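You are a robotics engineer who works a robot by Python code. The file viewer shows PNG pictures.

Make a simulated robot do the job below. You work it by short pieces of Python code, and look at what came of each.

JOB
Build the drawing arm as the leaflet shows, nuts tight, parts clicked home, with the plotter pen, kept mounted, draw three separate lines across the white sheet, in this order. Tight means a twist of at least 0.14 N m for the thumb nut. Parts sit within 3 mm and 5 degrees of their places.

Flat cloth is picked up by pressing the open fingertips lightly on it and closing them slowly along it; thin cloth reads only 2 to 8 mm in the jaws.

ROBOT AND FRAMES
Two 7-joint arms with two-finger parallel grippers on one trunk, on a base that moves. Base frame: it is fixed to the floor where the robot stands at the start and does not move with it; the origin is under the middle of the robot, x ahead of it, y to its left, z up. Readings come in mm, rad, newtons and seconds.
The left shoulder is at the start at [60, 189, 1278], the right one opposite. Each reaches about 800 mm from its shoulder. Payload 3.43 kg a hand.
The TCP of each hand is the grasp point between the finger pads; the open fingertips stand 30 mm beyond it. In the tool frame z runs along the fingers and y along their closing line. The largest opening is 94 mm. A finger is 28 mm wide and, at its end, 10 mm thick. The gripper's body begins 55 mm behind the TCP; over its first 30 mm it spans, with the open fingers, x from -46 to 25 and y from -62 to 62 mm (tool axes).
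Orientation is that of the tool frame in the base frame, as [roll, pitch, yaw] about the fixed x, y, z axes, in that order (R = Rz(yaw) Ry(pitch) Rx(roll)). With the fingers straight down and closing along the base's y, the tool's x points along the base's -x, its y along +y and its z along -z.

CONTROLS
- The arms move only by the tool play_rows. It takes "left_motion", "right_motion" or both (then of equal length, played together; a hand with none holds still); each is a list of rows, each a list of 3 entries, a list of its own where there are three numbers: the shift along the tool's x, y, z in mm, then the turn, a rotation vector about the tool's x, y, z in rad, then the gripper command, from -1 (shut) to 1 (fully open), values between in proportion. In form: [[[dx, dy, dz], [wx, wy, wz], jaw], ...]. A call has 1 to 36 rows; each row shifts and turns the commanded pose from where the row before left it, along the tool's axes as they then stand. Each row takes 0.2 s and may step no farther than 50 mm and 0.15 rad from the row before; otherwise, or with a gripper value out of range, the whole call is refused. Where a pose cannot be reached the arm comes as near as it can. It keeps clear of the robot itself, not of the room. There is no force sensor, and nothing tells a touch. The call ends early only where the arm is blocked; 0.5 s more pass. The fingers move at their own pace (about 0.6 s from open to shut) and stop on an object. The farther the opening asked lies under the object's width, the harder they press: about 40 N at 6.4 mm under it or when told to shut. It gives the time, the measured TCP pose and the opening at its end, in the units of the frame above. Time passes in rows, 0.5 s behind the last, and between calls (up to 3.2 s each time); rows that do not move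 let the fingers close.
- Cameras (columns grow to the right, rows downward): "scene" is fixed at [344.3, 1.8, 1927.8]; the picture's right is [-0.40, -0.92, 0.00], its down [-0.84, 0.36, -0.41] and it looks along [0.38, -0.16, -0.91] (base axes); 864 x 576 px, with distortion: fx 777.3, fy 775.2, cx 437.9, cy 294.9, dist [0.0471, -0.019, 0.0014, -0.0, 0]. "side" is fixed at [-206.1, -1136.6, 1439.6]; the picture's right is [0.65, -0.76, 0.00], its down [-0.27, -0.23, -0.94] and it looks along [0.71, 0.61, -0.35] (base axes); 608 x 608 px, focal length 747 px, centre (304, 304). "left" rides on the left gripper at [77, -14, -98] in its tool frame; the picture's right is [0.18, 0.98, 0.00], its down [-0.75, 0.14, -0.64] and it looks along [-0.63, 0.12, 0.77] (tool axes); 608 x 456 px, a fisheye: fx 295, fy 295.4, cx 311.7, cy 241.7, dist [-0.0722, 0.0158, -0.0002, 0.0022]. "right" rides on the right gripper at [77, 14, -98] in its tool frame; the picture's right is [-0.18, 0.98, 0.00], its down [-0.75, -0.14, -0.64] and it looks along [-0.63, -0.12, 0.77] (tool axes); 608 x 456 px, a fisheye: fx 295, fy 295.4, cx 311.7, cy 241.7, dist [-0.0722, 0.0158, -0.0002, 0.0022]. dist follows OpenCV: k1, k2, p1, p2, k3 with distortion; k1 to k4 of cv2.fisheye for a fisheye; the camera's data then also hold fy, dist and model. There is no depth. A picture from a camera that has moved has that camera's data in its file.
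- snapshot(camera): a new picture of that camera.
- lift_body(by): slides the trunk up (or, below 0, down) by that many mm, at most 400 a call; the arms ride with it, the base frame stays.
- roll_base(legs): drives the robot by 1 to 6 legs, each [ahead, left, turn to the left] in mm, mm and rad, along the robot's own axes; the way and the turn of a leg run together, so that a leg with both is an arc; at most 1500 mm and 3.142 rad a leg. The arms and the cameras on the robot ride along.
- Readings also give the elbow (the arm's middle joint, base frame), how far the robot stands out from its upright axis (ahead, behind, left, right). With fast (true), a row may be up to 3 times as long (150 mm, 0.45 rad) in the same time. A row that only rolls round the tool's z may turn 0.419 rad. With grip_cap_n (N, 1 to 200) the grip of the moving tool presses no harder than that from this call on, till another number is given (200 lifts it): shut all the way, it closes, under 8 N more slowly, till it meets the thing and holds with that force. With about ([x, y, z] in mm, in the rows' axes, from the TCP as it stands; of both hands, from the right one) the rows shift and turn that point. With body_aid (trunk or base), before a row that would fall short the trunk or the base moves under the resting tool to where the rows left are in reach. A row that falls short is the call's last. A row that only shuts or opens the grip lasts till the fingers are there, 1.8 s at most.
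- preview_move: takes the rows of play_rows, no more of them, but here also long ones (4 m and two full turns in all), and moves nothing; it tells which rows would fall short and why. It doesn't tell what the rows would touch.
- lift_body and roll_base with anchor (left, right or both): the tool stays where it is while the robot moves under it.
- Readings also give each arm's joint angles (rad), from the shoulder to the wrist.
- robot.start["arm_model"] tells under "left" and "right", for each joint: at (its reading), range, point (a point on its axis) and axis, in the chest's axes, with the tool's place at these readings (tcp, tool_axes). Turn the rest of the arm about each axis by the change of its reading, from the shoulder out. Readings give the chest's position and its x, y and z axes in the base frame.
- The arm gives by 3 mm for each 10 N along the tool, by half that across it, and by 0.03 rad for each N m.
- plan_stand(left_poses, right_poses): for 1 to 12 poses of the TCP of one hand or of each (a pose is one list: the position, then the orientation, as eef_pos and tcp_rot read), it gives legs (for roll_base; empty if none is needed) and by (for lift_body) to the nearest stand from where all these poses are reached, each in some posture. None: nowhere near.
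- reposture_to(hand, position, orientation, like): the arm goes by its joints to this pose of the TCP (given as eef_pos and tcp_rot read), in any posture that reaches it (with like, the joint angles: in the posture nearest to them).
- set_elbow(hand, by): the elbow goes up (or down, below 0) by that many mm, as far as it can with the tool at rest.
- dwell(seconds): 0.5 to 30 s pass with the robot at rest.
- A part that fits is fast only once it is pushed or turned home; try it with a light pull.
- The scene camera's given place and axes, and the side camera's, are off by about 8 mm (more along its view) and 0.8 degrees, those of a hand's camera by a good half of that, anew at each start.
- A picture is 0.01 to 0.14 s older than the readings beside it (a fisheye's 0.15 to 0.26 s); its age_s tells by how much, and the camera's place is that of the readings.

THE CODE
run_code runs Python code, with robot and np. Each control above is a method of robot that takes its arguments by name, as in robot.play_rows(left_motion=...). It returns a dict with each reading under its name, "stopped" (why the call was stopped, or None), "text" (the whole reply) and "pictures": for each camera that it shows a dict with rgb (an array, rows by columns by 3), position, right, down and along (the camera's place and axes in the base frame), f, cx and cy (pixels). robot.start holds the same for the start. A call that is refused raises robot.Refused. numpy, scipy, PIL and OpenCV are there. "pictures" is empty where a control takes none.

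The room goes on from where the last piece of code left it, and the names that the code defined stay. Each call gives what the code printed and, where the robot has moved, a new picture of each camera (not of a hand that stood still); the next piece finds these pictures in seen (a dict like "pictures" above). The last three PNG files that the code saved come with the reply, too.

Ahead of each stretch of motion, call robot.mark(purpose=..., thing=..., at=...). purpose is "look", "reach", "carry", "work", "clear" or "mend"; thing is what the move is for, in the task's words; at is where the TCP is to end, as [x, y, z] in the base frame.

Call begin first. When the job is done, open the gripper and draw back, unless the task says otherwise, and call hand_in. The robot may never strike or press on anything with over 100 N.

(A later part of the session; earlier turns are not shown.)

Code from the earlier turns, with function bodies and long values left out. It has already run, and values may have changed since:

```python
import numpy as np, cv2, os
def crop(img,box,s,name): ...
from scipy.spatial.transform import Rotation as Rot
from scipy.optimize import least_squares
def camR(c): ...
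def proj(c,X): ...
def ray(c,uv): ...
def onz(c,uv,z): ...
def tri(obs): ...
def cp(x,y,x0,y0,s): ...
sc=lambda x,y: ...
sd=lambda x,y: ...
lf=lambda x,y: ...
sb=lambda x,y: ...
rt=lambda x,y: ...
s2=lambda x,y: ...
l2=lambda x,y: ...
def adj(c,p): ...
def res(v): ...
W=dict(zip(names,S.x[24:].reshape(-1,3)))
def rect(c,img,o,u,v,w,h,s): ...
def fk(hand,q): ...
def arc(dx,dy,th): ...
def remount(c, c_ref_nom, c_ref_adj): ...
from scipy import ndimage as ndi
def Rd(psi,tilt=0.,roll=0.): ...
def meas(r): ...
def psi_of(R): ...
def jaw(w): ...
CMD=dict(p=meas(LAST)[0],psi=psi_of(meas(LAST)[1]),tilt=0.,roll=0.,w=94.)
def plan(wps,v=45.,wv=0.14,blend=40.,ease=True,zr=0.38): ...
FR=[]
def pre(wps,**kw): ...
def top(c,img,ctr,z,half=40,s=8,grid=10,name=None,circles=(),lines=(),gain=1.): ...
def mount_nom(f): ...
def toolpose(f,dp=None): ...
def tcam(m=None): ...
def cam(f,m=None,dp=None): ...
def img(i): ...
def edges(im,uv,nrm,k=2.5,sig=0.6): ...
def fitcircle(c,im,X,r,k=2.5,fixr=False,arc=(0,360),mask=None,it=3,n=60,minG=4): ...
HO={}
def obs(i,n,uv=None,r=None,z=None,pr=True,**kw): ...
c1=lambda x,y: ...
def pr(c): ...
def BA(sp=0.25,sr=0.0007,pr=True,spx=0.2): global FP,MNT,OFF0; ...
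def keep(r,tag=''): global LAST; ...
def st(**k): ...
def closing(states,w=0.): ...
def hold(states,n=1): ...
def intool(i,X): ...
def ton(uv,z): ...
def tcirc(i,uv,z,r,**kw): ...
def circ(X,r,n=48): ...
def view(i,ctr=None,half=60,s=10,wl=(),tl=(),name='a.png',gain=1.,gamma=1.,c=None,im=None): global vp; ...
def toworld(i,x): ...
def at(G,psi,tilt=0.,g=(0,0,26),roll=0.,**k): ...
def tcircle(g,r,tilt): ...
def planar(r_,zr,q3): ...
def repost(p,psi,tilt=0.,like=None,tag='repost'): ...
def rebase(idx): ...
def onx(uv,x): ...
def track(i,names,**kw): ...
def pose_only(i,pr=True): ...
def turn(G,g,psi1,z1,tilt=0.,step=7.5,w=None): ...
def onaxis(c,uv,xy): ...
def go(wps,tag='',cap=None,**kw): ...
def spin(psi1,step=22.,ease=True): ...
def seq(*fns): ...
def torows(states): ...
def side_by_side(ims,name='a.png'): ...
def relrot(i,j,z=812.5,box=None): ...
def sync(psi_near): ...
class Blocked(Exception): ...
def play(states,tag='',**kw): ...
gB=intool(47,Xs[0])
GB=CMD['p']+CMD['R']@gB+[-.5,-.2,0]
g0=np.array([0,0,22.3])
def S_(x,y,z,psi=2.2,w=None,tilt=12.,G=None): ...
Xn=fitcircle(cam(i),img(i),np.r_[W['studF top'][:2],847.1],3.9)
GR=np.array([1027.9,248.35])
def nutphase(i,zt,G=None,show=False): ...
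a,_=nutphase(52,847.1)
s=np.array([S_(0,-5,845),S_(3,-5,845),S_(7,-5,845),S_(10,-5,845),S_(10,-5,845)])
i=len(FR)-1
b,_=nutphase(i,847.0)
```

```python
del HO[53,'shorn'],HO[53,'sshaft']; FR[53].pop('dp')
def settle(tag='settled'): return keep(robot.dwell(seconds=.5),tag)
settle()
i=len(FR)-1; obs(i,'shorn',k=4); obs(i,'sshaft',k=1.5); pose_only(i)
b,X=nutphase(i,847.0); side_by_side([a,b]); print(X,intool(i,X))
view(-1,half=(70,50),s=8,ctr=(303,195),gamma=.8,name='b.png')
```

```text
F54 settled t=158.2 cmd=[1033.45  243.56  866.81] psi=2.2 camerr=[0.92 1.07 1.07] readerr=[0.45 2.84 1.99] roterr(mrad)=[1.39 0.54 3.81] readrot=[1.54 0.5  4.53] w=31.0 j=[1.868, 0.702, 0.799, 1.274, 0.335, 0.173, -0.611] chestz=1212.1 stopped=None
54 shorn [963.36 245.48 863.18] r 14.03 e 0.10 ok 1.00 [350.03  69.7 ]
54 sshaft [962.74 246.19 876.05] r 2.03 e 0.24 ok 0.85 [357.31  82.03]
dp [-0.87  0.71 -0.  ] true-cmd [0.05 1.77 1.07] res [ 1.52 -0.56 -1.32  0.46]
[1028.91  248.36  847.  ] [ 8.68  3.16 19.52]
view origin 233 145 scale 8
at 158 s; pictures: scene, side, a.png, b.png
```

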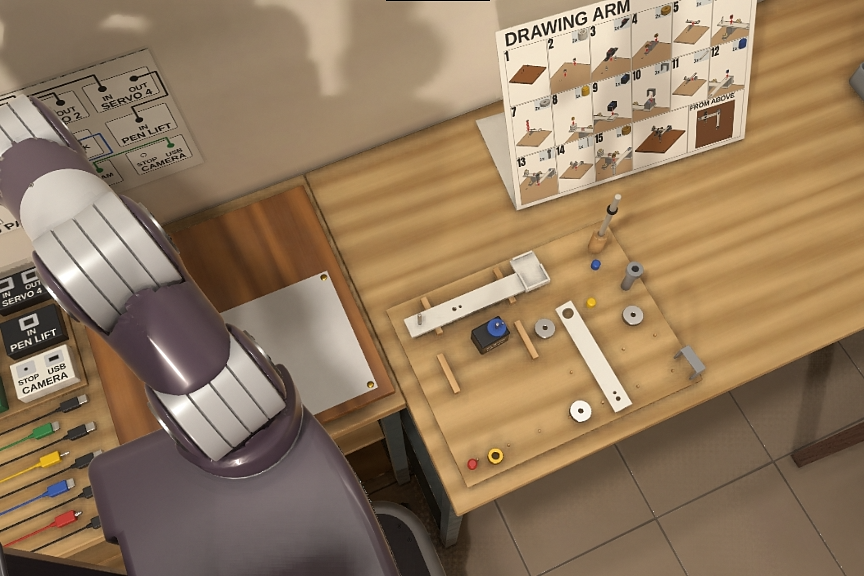

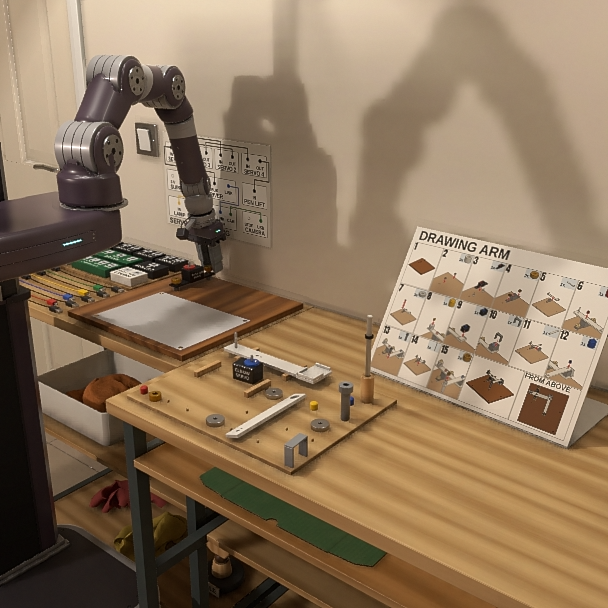

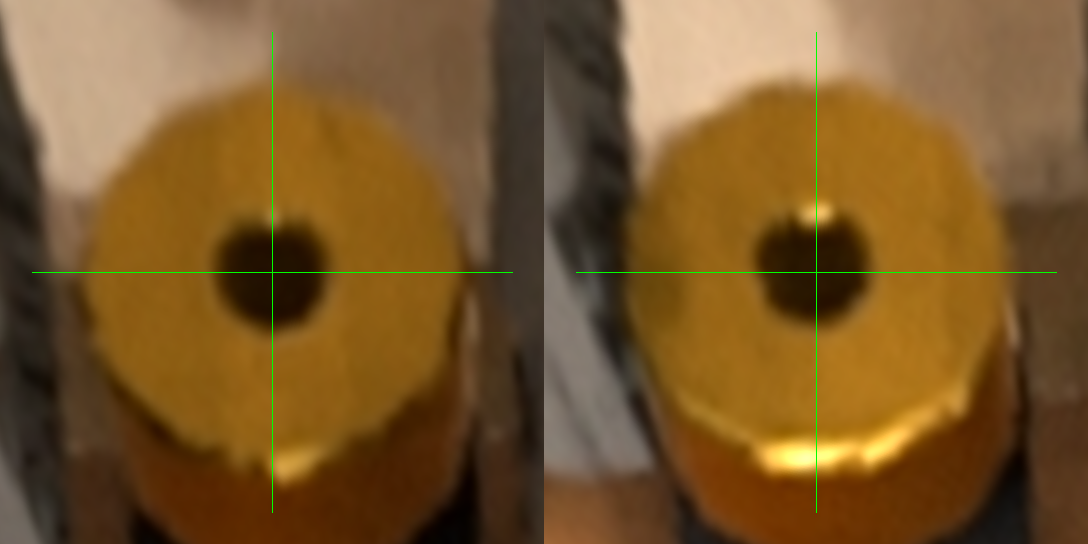

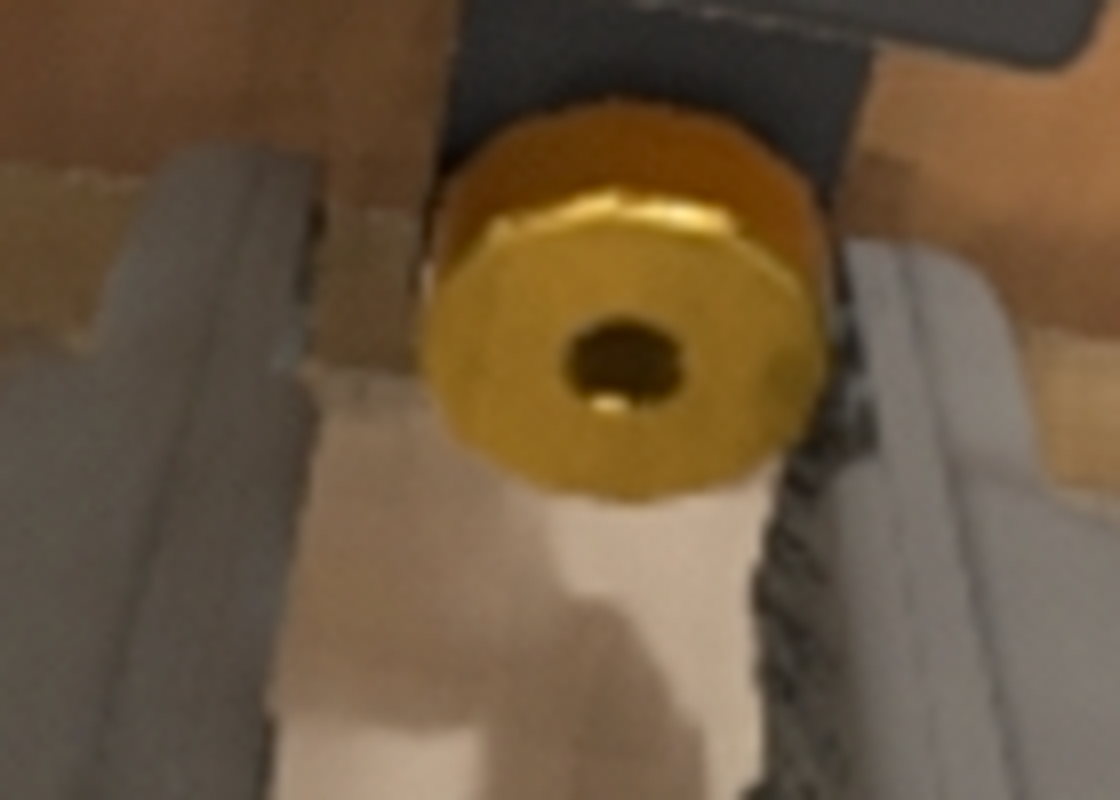

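```python
del HO[54,'sshaft']; pose_only(54)
def rolls(n,z0,first):
    out=[]; z=z0; sg=first
    for k in range(n):   # sg=+1: right pad on the rim, stroke from +10 to -10
        out+=[S_(sg*10.3,sg*5,z),S_(sg*4,sg*5,z-.09),S_(-sg*4,sg*5,z-.18),S_(-sg*10.3,sg*5,z-.26)]; z-=.26; sg=-sg
    return np.array(out),z
s,zz=rolls(8,845,1)
s=np.vstack([s,S_(8,0,zz),S_(0,0,zz),S_(0,0,zz),S_(0,0,zz)])
print(robot.preview_move(left_motion=torows(s))['text'])
r=play(s,'roll 9')
def nutheight(i):
    obs(i,'shorn',k=4,pr=False); obs(i,'sshaft',k=2.5,pr=False); pose_only(i)
    X=fitcircle(cam(i),img(i),np.r_[W['studF top'][:2],845.5],11.6,k=4,minG=2)[0]; X=fitcircle(cam(i),img(i),X,11.6,k=2,minG=2)[0]
    return onaxis(cam(i),proj(cam(i),X)[0],W['studF top'])
print(nutheight(52),nutheight(len(FR)-1))
view(-1,half=(70,50),s=8,ctr=(303,195),gamma=.8,name='b.png')
```

```text
dp [-1.16  1.11 -0.06] true-cmd [-0.24  2.18  1.01] res [ 0.02 -0.01]
every row is in reach
F55 roll 9 t=165.4 cmd=[1023.27  248.17  864.73] psi=2.2 camerr=[1.14 1.55 1.82] readerr=[-0.37  0.93  2.17] roterr(mrad)=[ 0.59 -2.49  4.44] readrot=[ 0.46 -1.54  4.28] w=30.7 j=[1.888, 0.677, 0.838, 1.281, 0.417, 0.157, -0.712] chestz=1211.8 stopped=None
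dp [-0.35  0.03 -0.43] true-cmd [ 0.82  0.65 -0.64] res [-0.06  0.21  0.06 -0.19]
dp [-1.51 -0.5   0.47] true-cmd [-0.37  1.05  2.3 ] res [-0.16 -0.44  0.14  0.37]
[1028.4   248.96  846.75] [1028.41  248.9   847.16]
view origin 233 145 scale 8
at 165 s; pictures: scene, left, side, b.png
```

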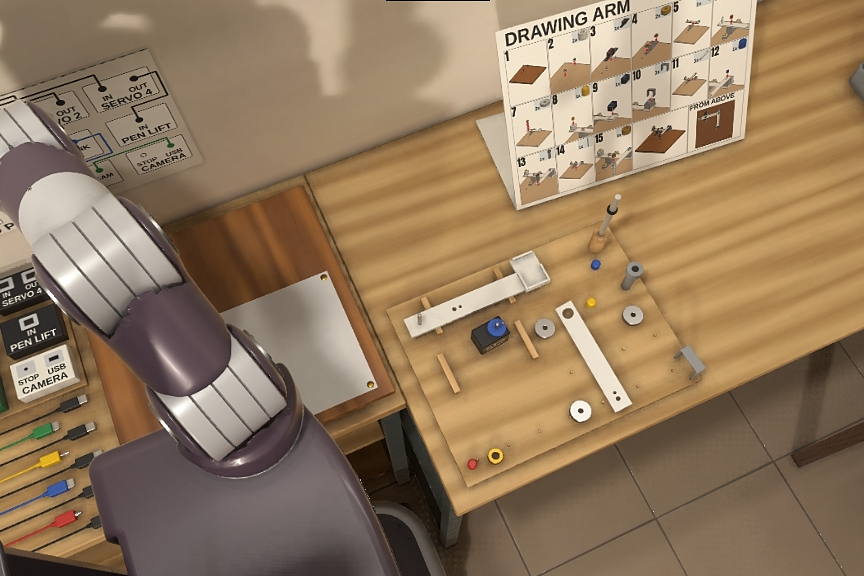

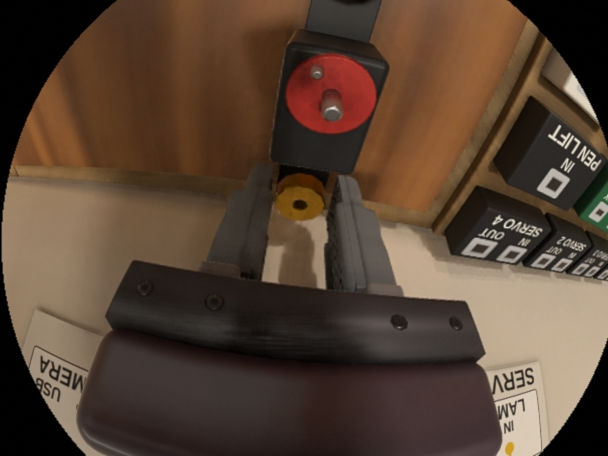

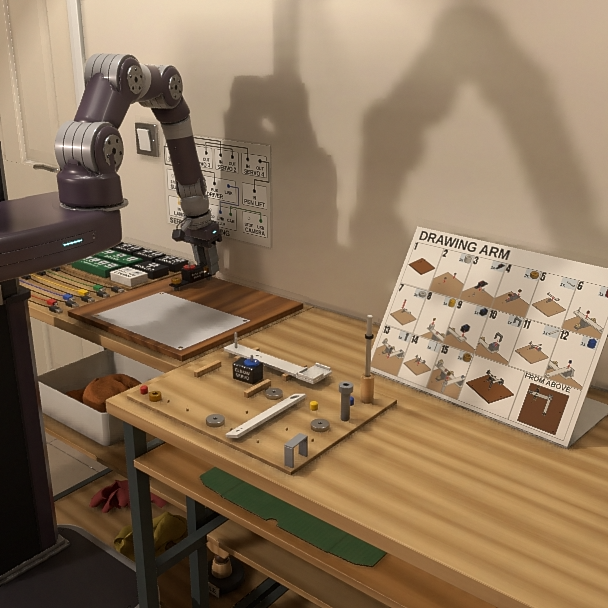

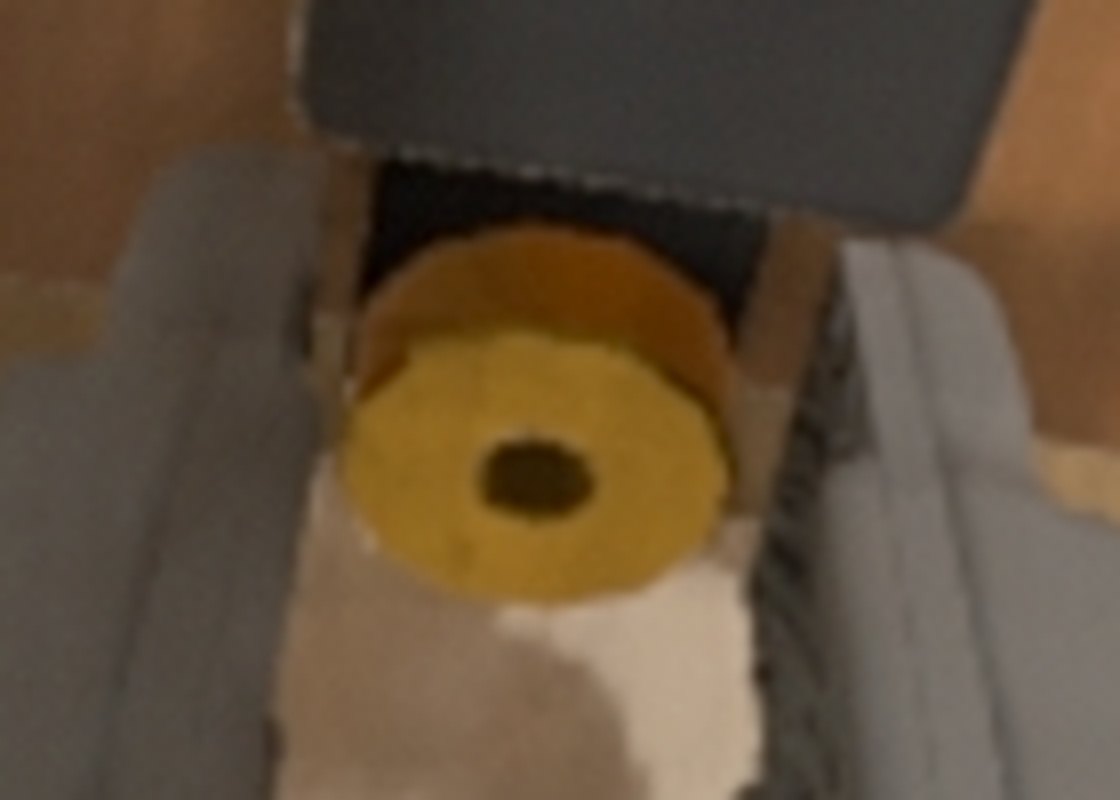

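```python
def match(i,j,uv,guess,h=7):
    A=cv2.cvtColor(img(i),cv2.COLOR_RGB2GRAY).astype(float); B=cv2.cvtColor(img(j),cv2.COLOR_RGB2GRAY).astype(float)
    gy,gx=np.mgrid[-h:h+1,-h:h+1]; a=ndi.map_coordinates(A,[uv[1]+gy,uv[0]+gx],order=3); a=(a-a.mean())/a.std()
    Bs=ndi.spline_filter(B)
    def f(d):
        b=ndi.map_coordinates(Bs,[guess[1]+d[1]+gy,guess[0]+d[0]+gx],order=3,prefilter=False); return ((b-b.mean())/b.std()-a).ravel()
    best=min(((np.sum(f([x,y])**2),x,y) for x in range(-3,4) for y in range(-3,4)))
    s=least_squares(f,[best[1]+.1,best[2]+.1],diff_step=None,x_scale=1); return np.array(guess)+s.x,np.sqrt(np.mean(s.fun**2))
ref=[(cp(335,95,233,145,8),859.),(cp(950,190,233,145,8),859.),((319.5,67),868.),((334,108),876.),((430,222),812.5),((532,249),828.),((487,248),828.),((552,180),828.),((304,27),859.)]
def relheight(i,j,pr=True):
    Xs=[onz(cam(i),uv,z) for uv,z in ref]; U=[]; keepi=[]
    for k,((uv,z),X) in enumerate(zip(ref,Xs)):
        u,e=match(i,j,uv,proj(cam(j),X)[0]); 
        if e<.45: U.append(u); keepi.append(k)
    Xs=np.array(Xs)[keepi]; U=np.array(U)
    f=lambda v:np.r_[(proj(cam(j,dp=v),Xs)-U).ravel()/.2,v[:3]/2,v[3:]/.004]
    s=least_squares(f,np.zeros(6),x_scale=[1,1,1,.002,.002,.002],loss='soft_l1'); FR[j]['dp']=s.x
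    if pr: print(keepi,s.x[:3],s.x[3:]*1000,(s.fun[:-6]*.2).round(1))
    out=[]
    for k in (i,j):
        X=fitcircle(cam(k),img(k),np.r_[W['studF top'][:2],845.5],3.5,k=4,minG=2)[0]; X=fitcircle(cam(k),img(k),X,3.5,k=2,minG=2)[0]
        out.append(onaxis(cam(k),proj(cam(k),X)[0],W['studF top'])[2])
    return out
print(relheight(52,55))
```

```text
[0, 1, 2, 3, 4, 5, 6, 7, 8] [-0.8  -0.39 -1.41] [-3.  -1.5  0.1] [ 0.  -0.1 -1.8  4.   0.3 -0.2  0.1 -0.1 -0.2  0.   0.1 -0.1  0.  -0.2  0.1  0.1 -0.3  1. ]
[np.float64(846.6890274011699), np.float64(846.1625729854679)]
at 165 s; pictures: none, as the robot has not moved
```

```python
def fitline(i,A,B,k=4,n=25):
    "offset (mm, horizontal, along +x) of the straight edge A-B in picture i"
    c=cam(i); A=np.array(A,float); B=np.array(B,float); off=0
    for it in range(3):
        X=A+np.linspace(0,1,n)[:,None]*(B-A)+[off,0,0]; uv=proj(c,X); J=(proj(c,X+[.1,0,0])-uv)/.1
        t=proj(c,X+(B-A)*.01)-uv; t/=np.linalg.norm(t,axis=1)[:,None]; nr=np.c_[t[:,1],-t[:,0]]
        e,g=edges(img(i),uv,nr,k if it==0 else 1.5); ok=g>1
        off+=np.median((np.sum((e-uv)*nr,1)/np.sum(J*nr,1))[ok])
    return off
def nutrel(i):
    FR[i].pop('dp',None); obs(i,'shorn',k=4,pr=False); HO.pop((i,'sshaft'),None); pose_only(i,False)
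    e1=fitline(i,[997.4,238,859.5],[996.7,257,859.5]); e2=fitline(i,[1046,300,812.5],[1047,275,812.5]); e3=fitline(i,[1048.5,215,812.5],[1050,180,812.5])
    X=fitcircle(cam(i),img(i),np.r_[W['studF top'][:2],846],3.5,k=4,minG=2)[0]; X=fitcircle(cam(i),img(i),X,3.5,k=2,minG=2)[0]
    Y=fitcircle(cam(i),img(i),X,11.6,k=2,minG=2)[0]
    return np.array([e1,e2,e3,X[0]-W['studF top'][0],Y[0]-W['studF top'][0]])
for i in (52,54,55): print(i,nutrel(i))
side_by_side([view(i,half=18,s=20,ctr=np.r_[W['studF top'][:2],846],gain=2.2,gamma=.8,name=None) for i in (52,55)])
```

```text
52 [-1.89 -0.11 -0.1   0.95  1.01]
54 [-1.44  0.4   0.49  1.41  1.08]
55 [-1.56  0.76  0.62  0.75  0.63]
view origin 283 183 scale 20
view origin 281 185 scale 20
at 165 s; pictures: a.png
```

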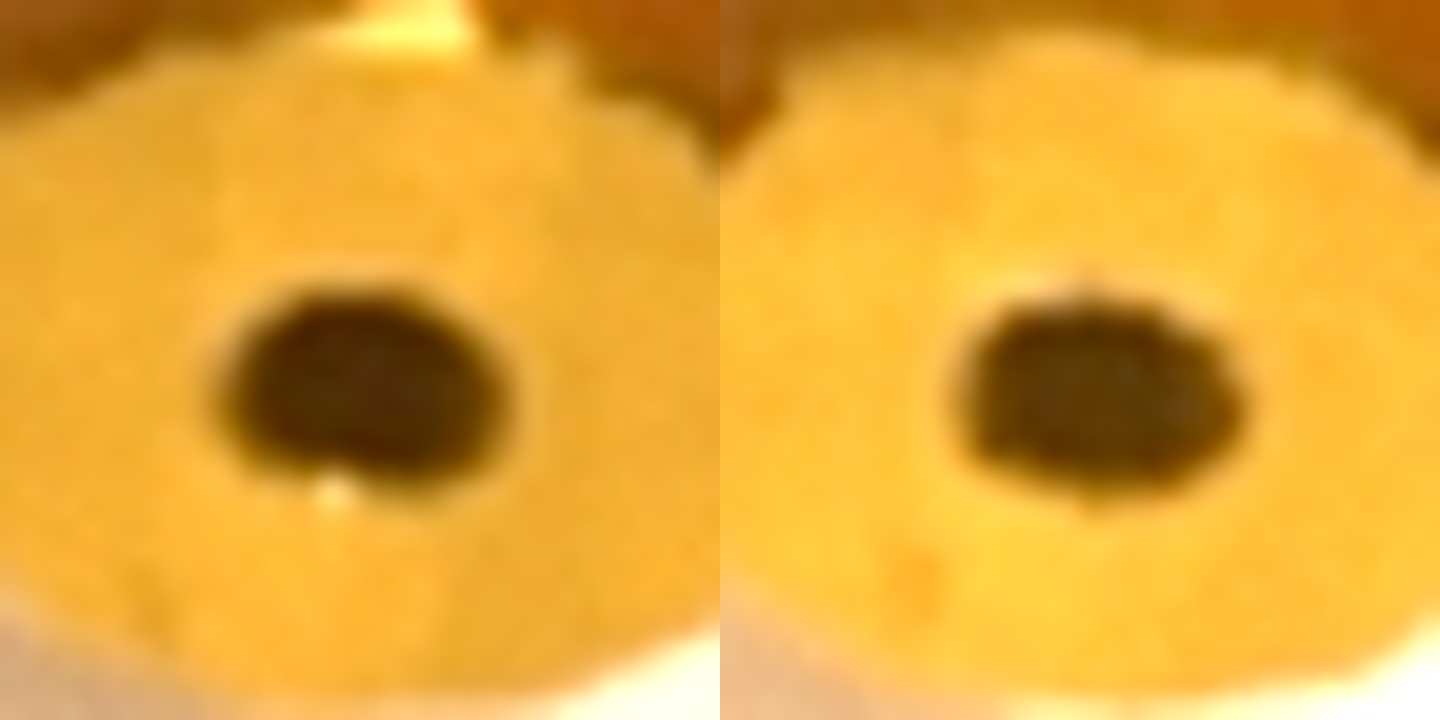

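```python
GR=np.array([1028.2,248.0])
def rolls(n,z0,first):
    out=[]; z=z0; sg=first
    for k in range(n):
        out+=[S_(sg*10.3,sg*5.3,z),S_(sg*10.3,sg*5.3,z),S_(sg*3.5,sg*5.3,z-.08),S_(-sg*4,sg*5.3,z-.16),S_(-sg*10.3,sg*5.3,z-.24)]; z-=.24; sg=-sg
    return np.array(out),z
s,zz=rolls(6,843.2,1)
s=np.vstack([S_(0,-5.3,843.2),S_(5,-5.3,843.2),S_(10.3,-5.3,843.2),s,s[-1],s[-1]])
r=play(s,'roll 15')
v=nutrel(len(FR)-1); print(v,'descent',(2.16-(v[3:].mean()-.6*v[0]-.4*v[1:3].mean()))/.74)
view(-1,half=(70,50),s=8,ctr=(303,195),gamma=.8,name='b.png')
```

```text
F56 roll 15 t=172.5 cmd=[1034.06  242.92  863.57] psi=2.2 camerr=[-0.66  2.65  1.39] readerr=[-0.26  3.88  1.33] roterr(mrad)=[-0.53  0.36  2.77] readrot=[1.5  1.5  4.53] w=31.4 j=[1.868, 0.768, 0.691, 1.354, 0.41, 0.14, -0.684] chestz=1213.2 stopped=None
[-1.25  1.07  0.98  0.14 -0.12] descent 2.442607125267899
view origin 233 145 scale 8
at 173 s; pictures: scene, left, side, b.png
```

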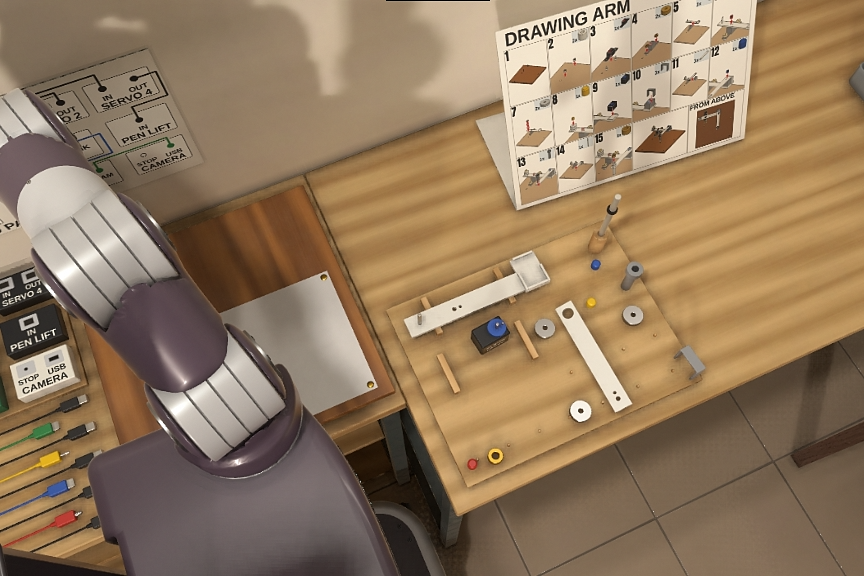

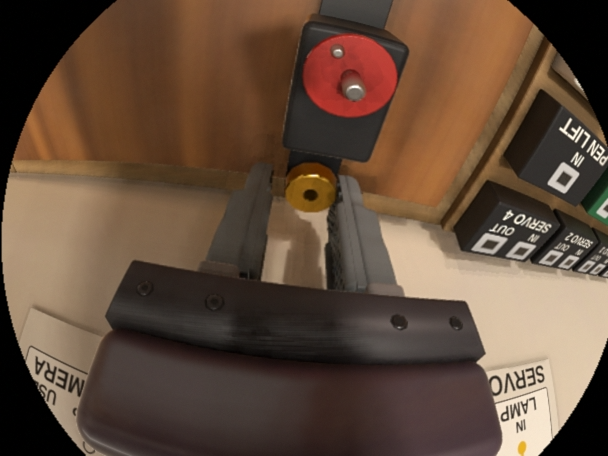

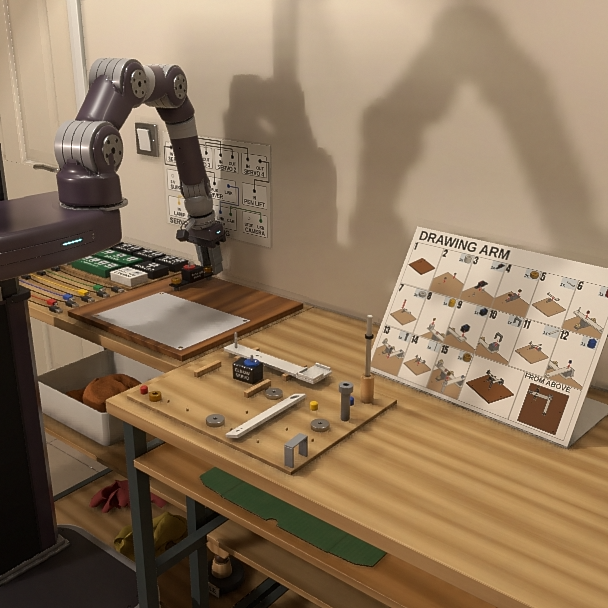

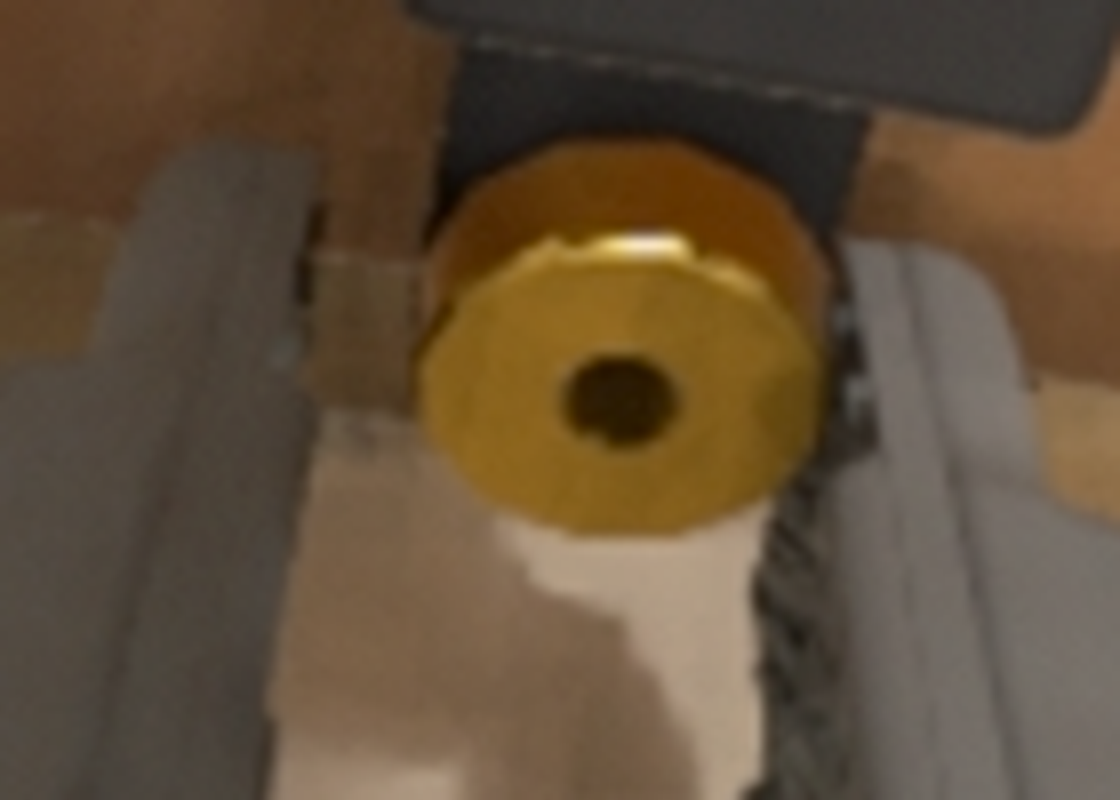

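```python
robot.mark(purpose="work",thing="far thumb nut",at=[1014,253,862])
s,zz=rolls(7,zz,1)
r=play(s,'roll far 3')
i=len(FR)-1
v=nutrel(i); print(v,(2.16-(v[3:].mean()-.6*v[0]-.4*v[1:3].mean()))/.74, zz)
view(i,np.r_[W['studF top'][:2],843],(90,70),6)
```

```text
F57 roll far 3 t=180.0 cmd=[1013.07  252.72  861.89] psi=2.2 camerr=[-0.96 -0.48  0.39] readerr=[-1.27 -1.22  1.11] roterr(mrad)=[-6.7  -1.01  3.38] readrot=[-5.4  -1.78  3.03] w=31.2 j=[1.908, 0.665, 0.86, 1.302, 0.565, 0.136, -0.878] chestz=1212.5 stopped=None
[-2.14 -0.06  1.25 -0.72 -0.71] 2.473896568664471 840.0799999999999
view origin 201 149 scale 6
at 180 s; pictures: scene, left, side, a.png
```

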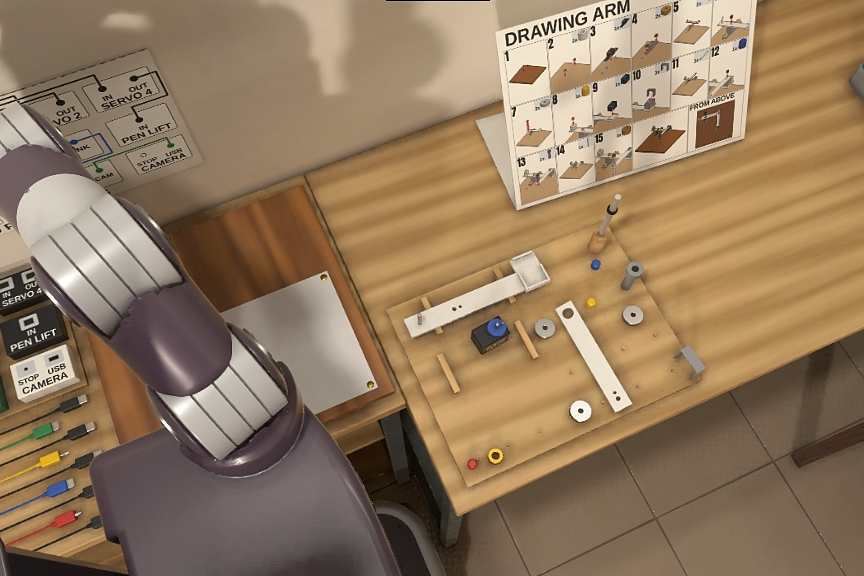

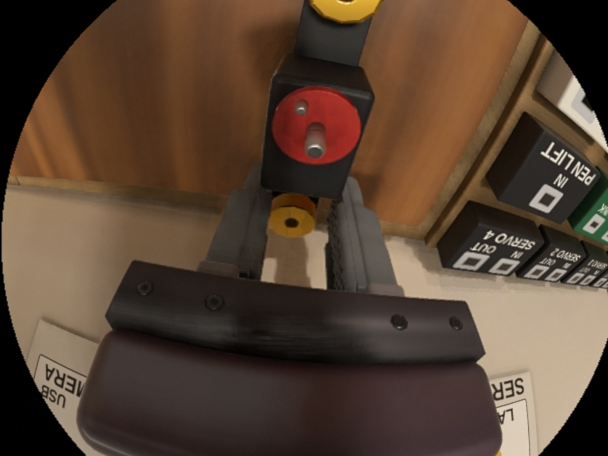

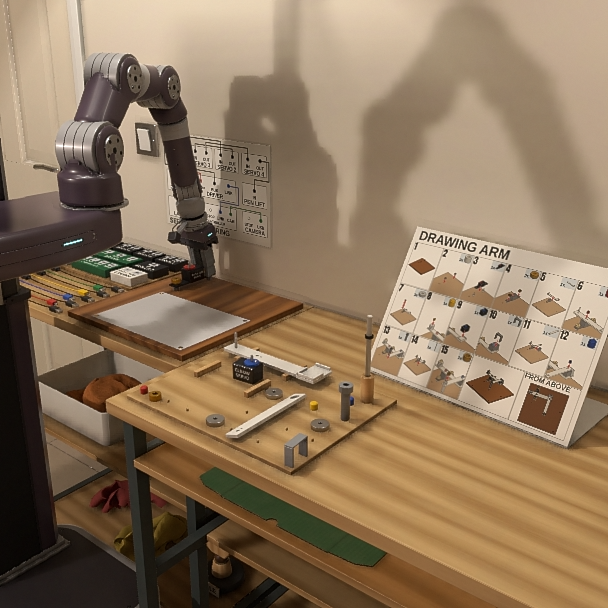

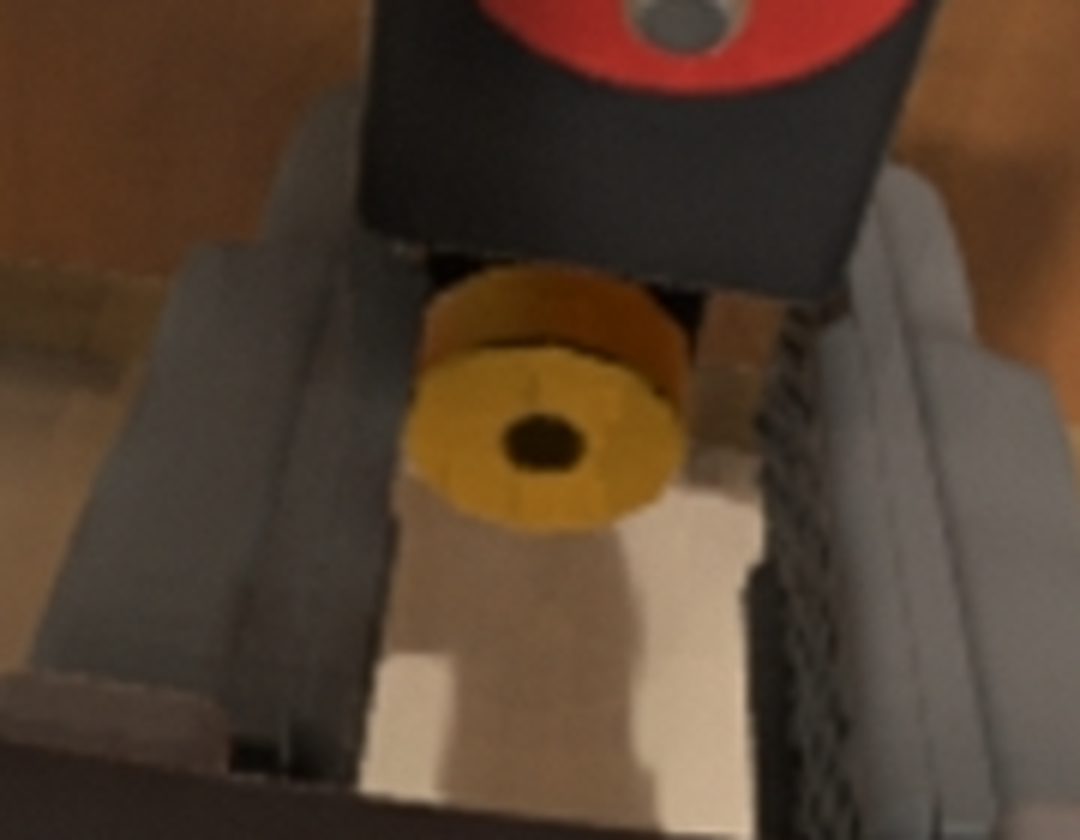

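```python
for i in range(50,58):
    try:
        v=nutrel(i); print(i,FR[i]['tag'],FR[i]['cmd']['p'],FR[i]['cmd']['psi'],v,(2.16-(v[3:].mean()-.6*v[0]-.4*v[1:3].mean()))/.74, FR[i]['dp'][:3])
    except Exception as e: print(i,e)
ims=[]
for i in (54,56,57):
    ims.append(view(i,np.r_[W['studF top'][:2],850],(55,80),5,wl=[np.array([[997.4,238,859.5],[996.7,257,859.5]]),circ(np.r_[W['studF top'][:2],846],11.6),circ(np.r_[W['studF top'][:2],842.5],11.6),circ(W['shorn'],14),np.array([[1046,300,812.5],[1047,275,812.5]]),np.array([[1048.5,215,812.5],[1050,180,812.5]])],name=None,gamma=.7))
side_by_side(ims)
```

```text
50 nutB 46 [1025.03  250.08  865.24] -22.0 [-1.4   0.7  -0.49  1.72  1.68] -0.45829482009786493 [-0.59  0.11 -0.11]
51 pull nutB [1025.03  250.08  870.74] -22.0 [-1.56  0.79  0.6   1.67  1.53] -0.1268560276933111 [ 0.34  1.26 -0.15]
52 square over nutB [1024.07  248.32  866.81] 2.2 [-1.89 -0.11 -0.1   0.95  1.01] 0.0031023517166826773 [-0.42 -0.02 -0.07]
53 roll 1 [1033.45  243.56  866.81] 2.2 [-1.15  0.92  0.79  1.49  1.49] 0.4393197096599805 [-2.06  0.97 -0.2 ]
54 settled [1033.45  243.56  866.81] 2.2 [-1.44  0.4   0.49  1.41  1.08] 0.3110541110354626 [-1.16  1.11 -0.06]
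55 roll 9 [1023.27  248.17  864.73] 2.2 [-1.56  0.76  0.62  0.75  0.63] 1.0974015370985595 [-1.33 -0.48 -0.27]
56 roll 15 [1034.06  242.92  863.57] 2.2 [-1.25  1.07  0.98  0.14 -0.12] 2.442607125267899 [-1.66 -0.08 -0.24]
57 roll far 3 [1013.07  252.72  861.89] 2.2 [-2.14 -0.06  1.25 -0.72 -0.71] 2.473896568664471 [-0.14 -0.97 -0.08]
view origin 256 113 scale 5
view origin 255 120 scale 5
view origin 235 149 scale 5
at 180 s; pictures: a.png
```

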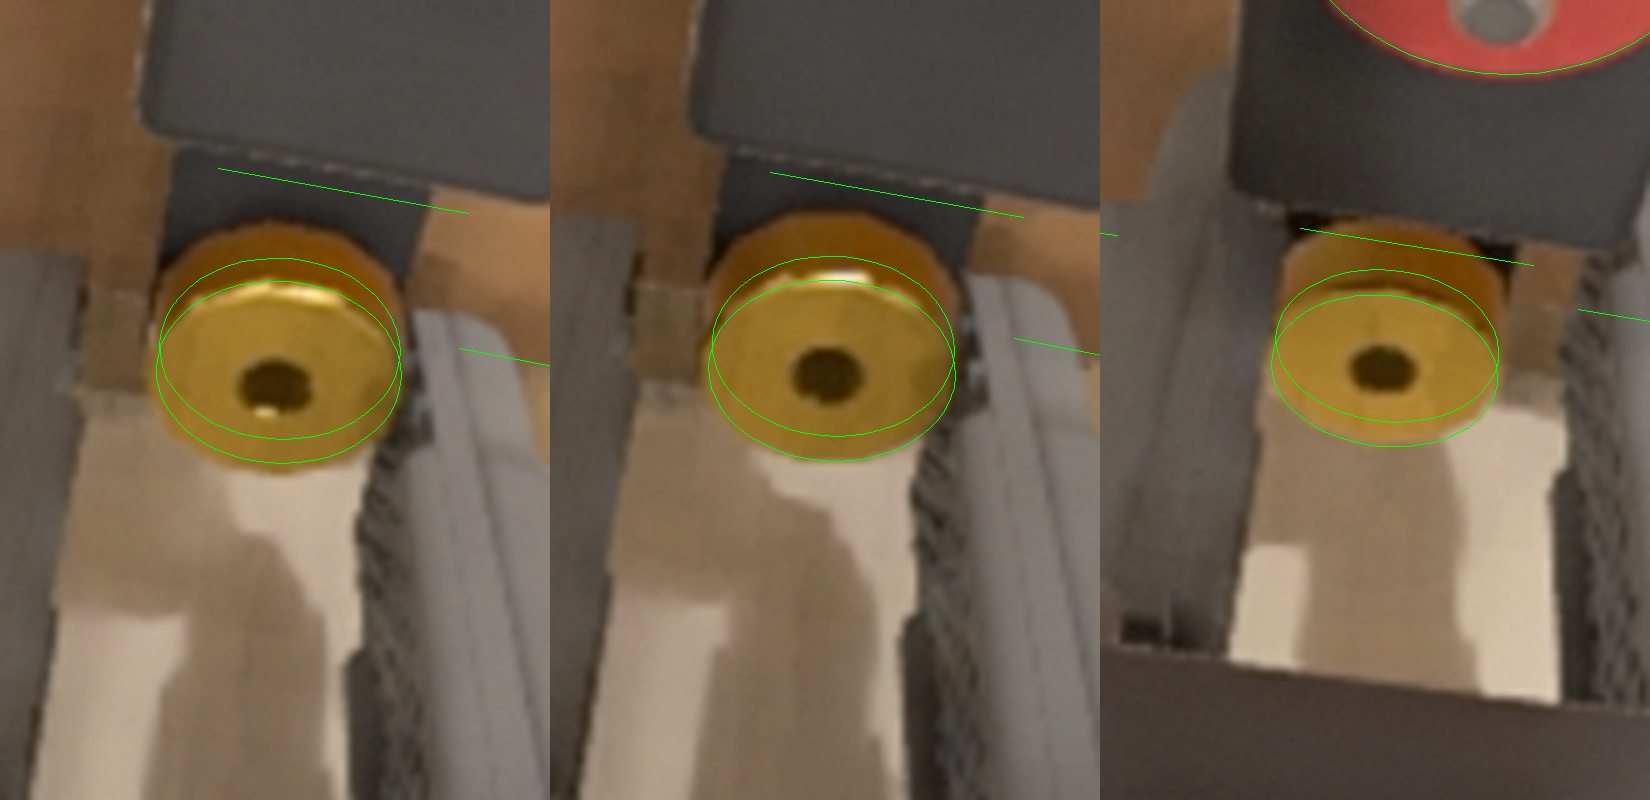

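```python
settle(); i=len(FR)-1
v=nutrel(i); print(i,v,(2.16-(v[3:].mean()-.6*v[0]-.4*v[1:3].mean()))/.74, FR[i]['dp'][:3])
ims=[]
for i in (52,55,58):
    ims.append(view(i,np.r_[W['studF top'][:2],855],(55,100),5,wl=[np.array([[996,238,859.5],[995.3,257,859.5]]),circ(np.r_[W['studF top'][:2],846],11.6),circ(np.r_[W['studF top'][:2],846],3.5),circ(W['shorn'],14),np.array([[1046,300,812.5],[1047,275,812.5]]),np.array([[1048.5,215,812.5],[1050,180,812.5]])],name=None,gamma=.7))
side_by_side(ims)
```

```text
F58 settled t=180.5 cmd=[1013.07  252.72  861.89] psi=2.2 camerr=[-0.94 -0.29  0.4 ] readerr=[-1.37 -1.12  1.11] roterr(mrad)=[-7.23 -0.13  3.72] readrot=[-6.42 -0.82  2.82] w=31.2 j=[1.908, 0.665, 0.859, 1.304, 0.564, 0.136, -0.878] chestz=1212.5 stopped=None
58 [-1.95  0.23  1.04 -0.97 -0.84] 2.903922027341038 [-0.65 -1.01 -0.21]
view origin 245 114 scale 5
view origin 243 116 scale 5
view origin 234 138 scale 5
at 180 s; pictures: scene, side, a.png
```

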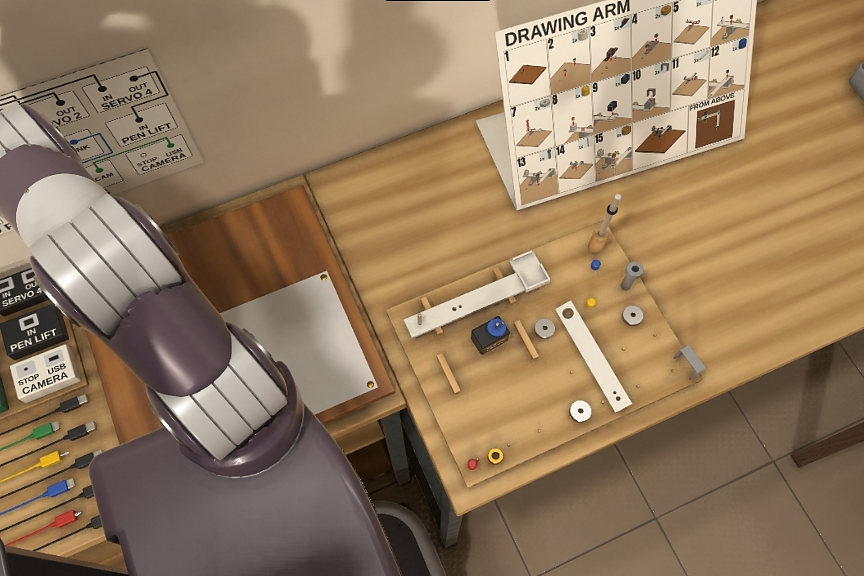

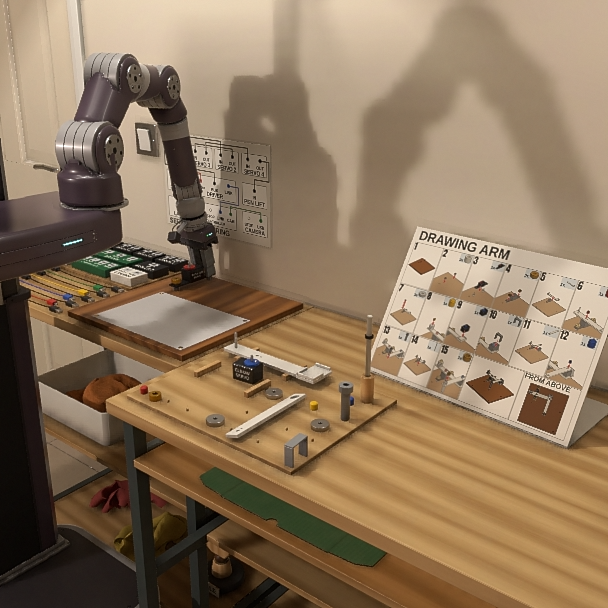

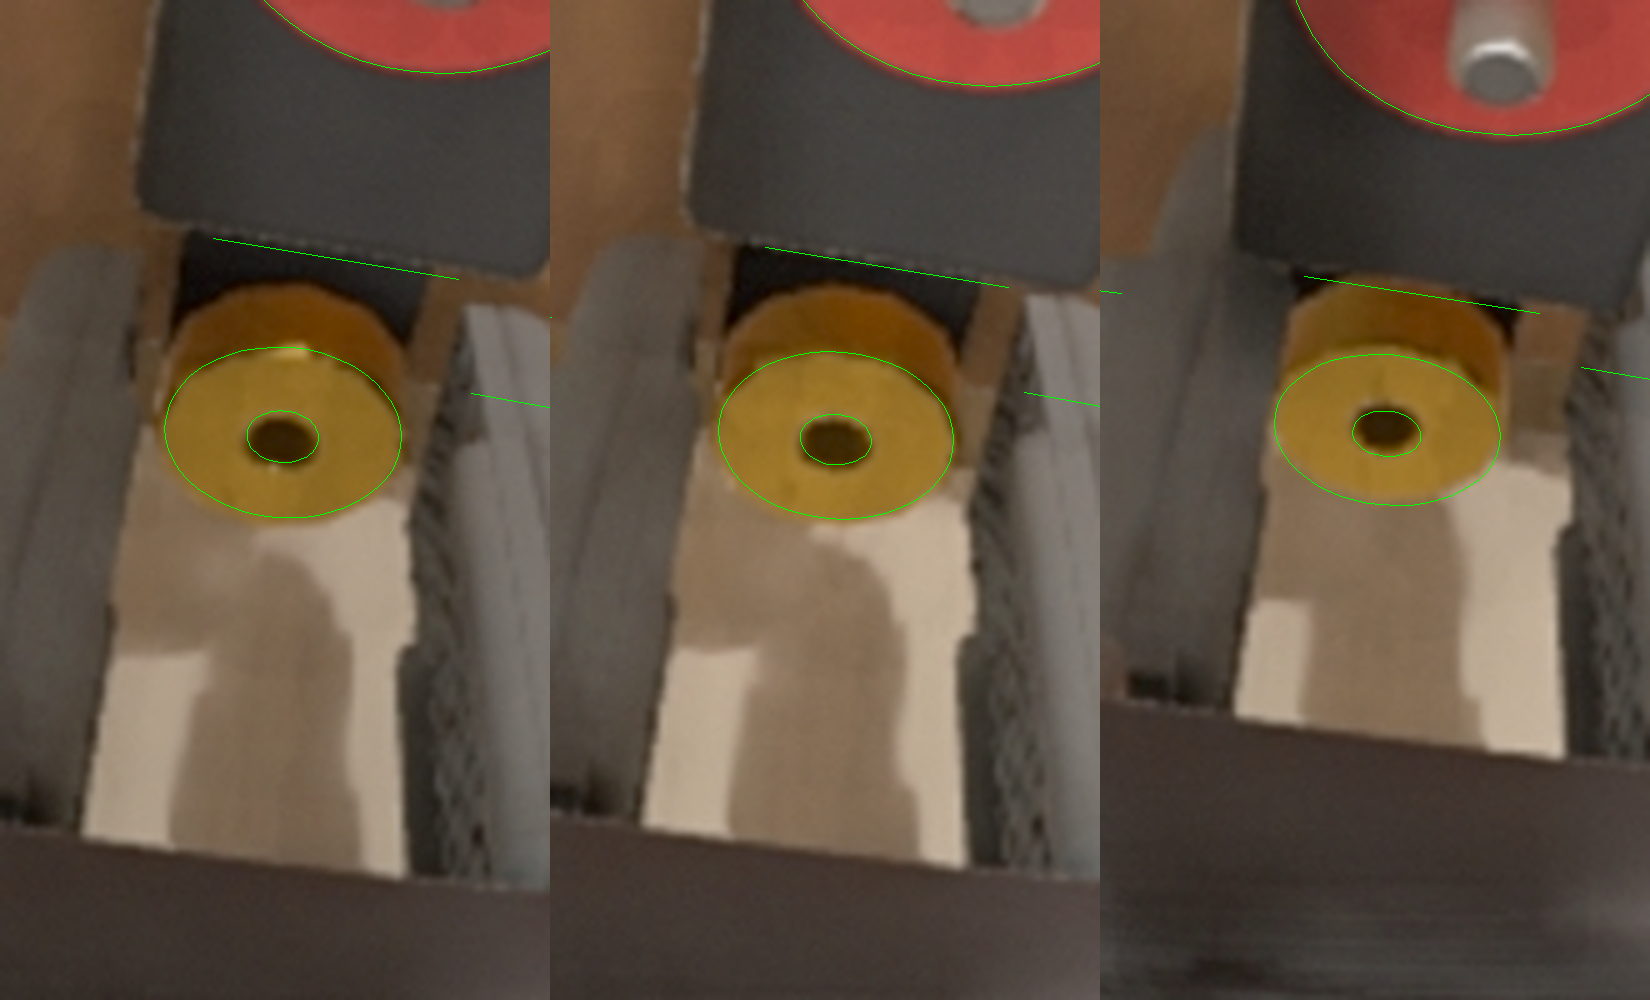

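```python
for i in list(range(24,46))+list(range(49,59)):
    f=FR[i]; q,Q=toolpose(f,np.zeros(6))
    re=Rot.from_matrix(Q@f['cmd']['R'].T).as_rotvec()*1000; rr=Rot.from_matrix(f['R']@f['cmd']['R'].T).as_rotvec()*1000
    print(i,f['tag'][:16].ljust(16),np.round(f['cmd']['p'],1),round(f['cmd']['psi'],1),'cam',np.round(q-f['cmd']['p'],1),'rd',np.round(f['p']-f['cmd']['p'],1),'rot',np.round((re+rr)/2,1),'w',f['w'])
```

```text
24 nut lower        [916.8 244.7 864.2] 182.0 cam [0.4 1.3 4.8] rd [1.3 0.3 5. ] rot [-0.1 -4.2 -3.2] w 24.1
25 nutA 180         [914.  245.4 865.2] 2.0 cam [ 0.7 -0.7  0.3] rd [1.3 0.5 1.1] rot [-6.9 -1.2  4.1] w 22.6
26 nutA 360         [918.8 245.5 862.2] -176.0 cam [-1.6  0.2  3.2] rd [-1.3 -0.7  3.3] rot [-2.7  3.7  1.4] w 22.6
27 nutA 480         [915.  243.1 863. ] -296.0 cam [-0.6  1.1  2.7] rd [1.6 1.3 2. ] rot [ 4.7  2.9 -2.4] w 22.6
28 pull nutA        [915.  243.1 868.5] -296.0 cam [ 0.9  1.4 -4.1] rd [ 1.7  1.3 -3.4] rot [1.9 6.8 0.7] w 22.6
29 unwound          [916.  245.1 862.5] 244.0 cam [-0.1  0.7  2.4] rd [-0.1  1.3  0.9] rot [-4.4  1.9  6.3] w 29.2
30 nutA 840         [916.  245.1 861.9] -116.0 cam [0.6 2.2 1. ] rd [1.3 1.5 2. ] rot [ 1.   4.2 -3.3] w 22.7
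31 nutA 1020        [916.  245.1 861.5] -296.0 cam [-0.1 -1.8  1.3] rd [-0.7 -0.2  0.4] rot [-5.2  7.8 -4.2] w 22.7
32 regrip           [916.  245.1 861.5] 244.0 cam [0.5 2.3 0.9] rd [1.  1.7 1.9] rot [-1.2  3.5  2.3] w 22.7
33 nutA 1200        [916.  245.1 861.1] 64.0 cam [ 0.7 -1.3  1.4] rd [-0.4 -0.9  1.4] rot [-5.4  5.8 -1.2] w 22.7
34 nutA +12         [916.  245.1 861.1] 52.0 cam [ 0.6 -0.6  1.1] rd [-0.4 -0.7  1.4] rot [-5.7 10.4 -0.4] w 22.7
35 nutA 1347        [916.  245.1 860.8] -83.0 cam [0.1 0.9 0.9] rd [0.5 1.7 1.1] rot [-1.6  8.1 -1.4] w 22.7
36 nutA 1542        [916.  245.1 860.4] -278.0 cam [0.8 0.1 1.8] rd [0.7 1.4 1.5] rot [-1.   6.4 -2.5] w 23.6
37 nutA +7          [916.  245.1 860.4] -285.0 cam [-0.1  0.   1.2] rd [0.7 1.4 1.4] rot [-3.8  2.1 -0.6] w 22.8
38 nutA +4          [916.  245.1 860.4] -289.0 cam [0.8 1.2 0.8] rd [0.9 1.8 1.4] rot [-5.2  4.1 21.4] w 22.4
39 unwound          [910.9 224.5 858.7] -103.4 cam [-0.4 -0.2 -0. ] rd [0.9 0.3 0. ] rot [ 0. -0. -0.] w 29.1
40 regrip check     [916.  245.1 864.3] -106.0 cam [ -8.3 -20.1  -7.8] rd [ -8.5 -21.   -6.5] rot [-55.7   7.6 -19.1] w 29.5
41 twist check      [916.  245.1 864.3] -109.5 cam [-14.6 -24.2  -7. ] rd [-12.6 -23.2  -7.3] rot [-48.3  16.6 -12.4] w 6.6
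42 over nutA again  [916.  245.1 882. ] -106.0 cam [1.6 1.6 1.5] rd [3.6 2.3 1.5] rot [15.3 -6.7 -9.3] w 30.3
43 astride nutA     [916.2 244.7 865.5] -106.0 cam [0.6 1.1 2. ] rd [1.9 1.6 2.1] rot [ 0.3  2.1 -0.8] w 30.3
44 regrip check     [914.9 243.4 864. ] -106.0 cam [1.1 0.3 0.8] rd [0.8 0.  2.5] rot [-0.  -3.   2.2] w 22.5
45 twist check      [914.9 243.4 864. ] -109.5 cam [-0.8  1.7  0.9] rd [0.9 0.5 2.5] rot [-1.3 -1.1 18.4] w 22.5
49 nutB on stud     [1025.4  247.1  863.9] 24.0 cam [0.1 0.8 5.4] rd [-0.   1.4  5.2] rot [ 3.  -5.6  3.6] w 23.8
50 nutB 46          [1025.   250.1  865.2] -22.0 cam [0.3 0.2 3.6] rd [ 1.3 -0.1  4.4] rot [-1.9  0.9  3.4] w 23.8
51 pull nutB        [1025.   250.1  870.7] -22.0 cam [-0.2 -0.9 -2.2] rd [ 1.4 -0.1 -1. ] rot [-3.3  6.7  1.8] w 23.8
52 square over nutB [1024.1  248.3  866.8] 2.2 cam [ 1.2  0.6 -0.2] rd [2.2 0.1 2.2] rot [-0.2  0.2  3.4] w 30.7
53 roll 1           [1033.5  243.6  866.8] 2.2 cam [0.9 1.2 1.1] rd [0.4 2.9 2. ] rot [1.3 0.9 4.3] w 31.0
54 settled          [1033.5  243.6  866.8] 2.2 cam [0.9 1.1 1.1] rd [0.4 2.8 2. ] rot [1.5 0.5 4.2] w 31.0
55 roll 9           [1023.3  248.2  864.7] 2.2 cam [1.1 1.6 1.8] rd [-0.4  0.9  2.2] rot [ 0.5 -2.   4.4] w 30.7
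56 roll 15          [1034.1  242.9  863.6] 2.2 cam [-0.7  2.7  1.4] rd [-0.3  3.9  1.3] rot [0.5 0.9 3.6] w 31.4
57 roll far 3       [1013.1  252.7  861.9] 2.2 cam [-1.  -0.5  0.4] rd [-1.3 -1.2  1.1] rot [-6.1 -1.4  3.2] w 31.2
58 settled          [1013.1  252.7  861.9] 2.2 cam [-0.9 -0.3  0.4] rd [-1.4 -1.1  1.1] rot [-6.8 -0.5  3.3] w 31.2
at 180 s; pictures: none, as the robot has not moved
```

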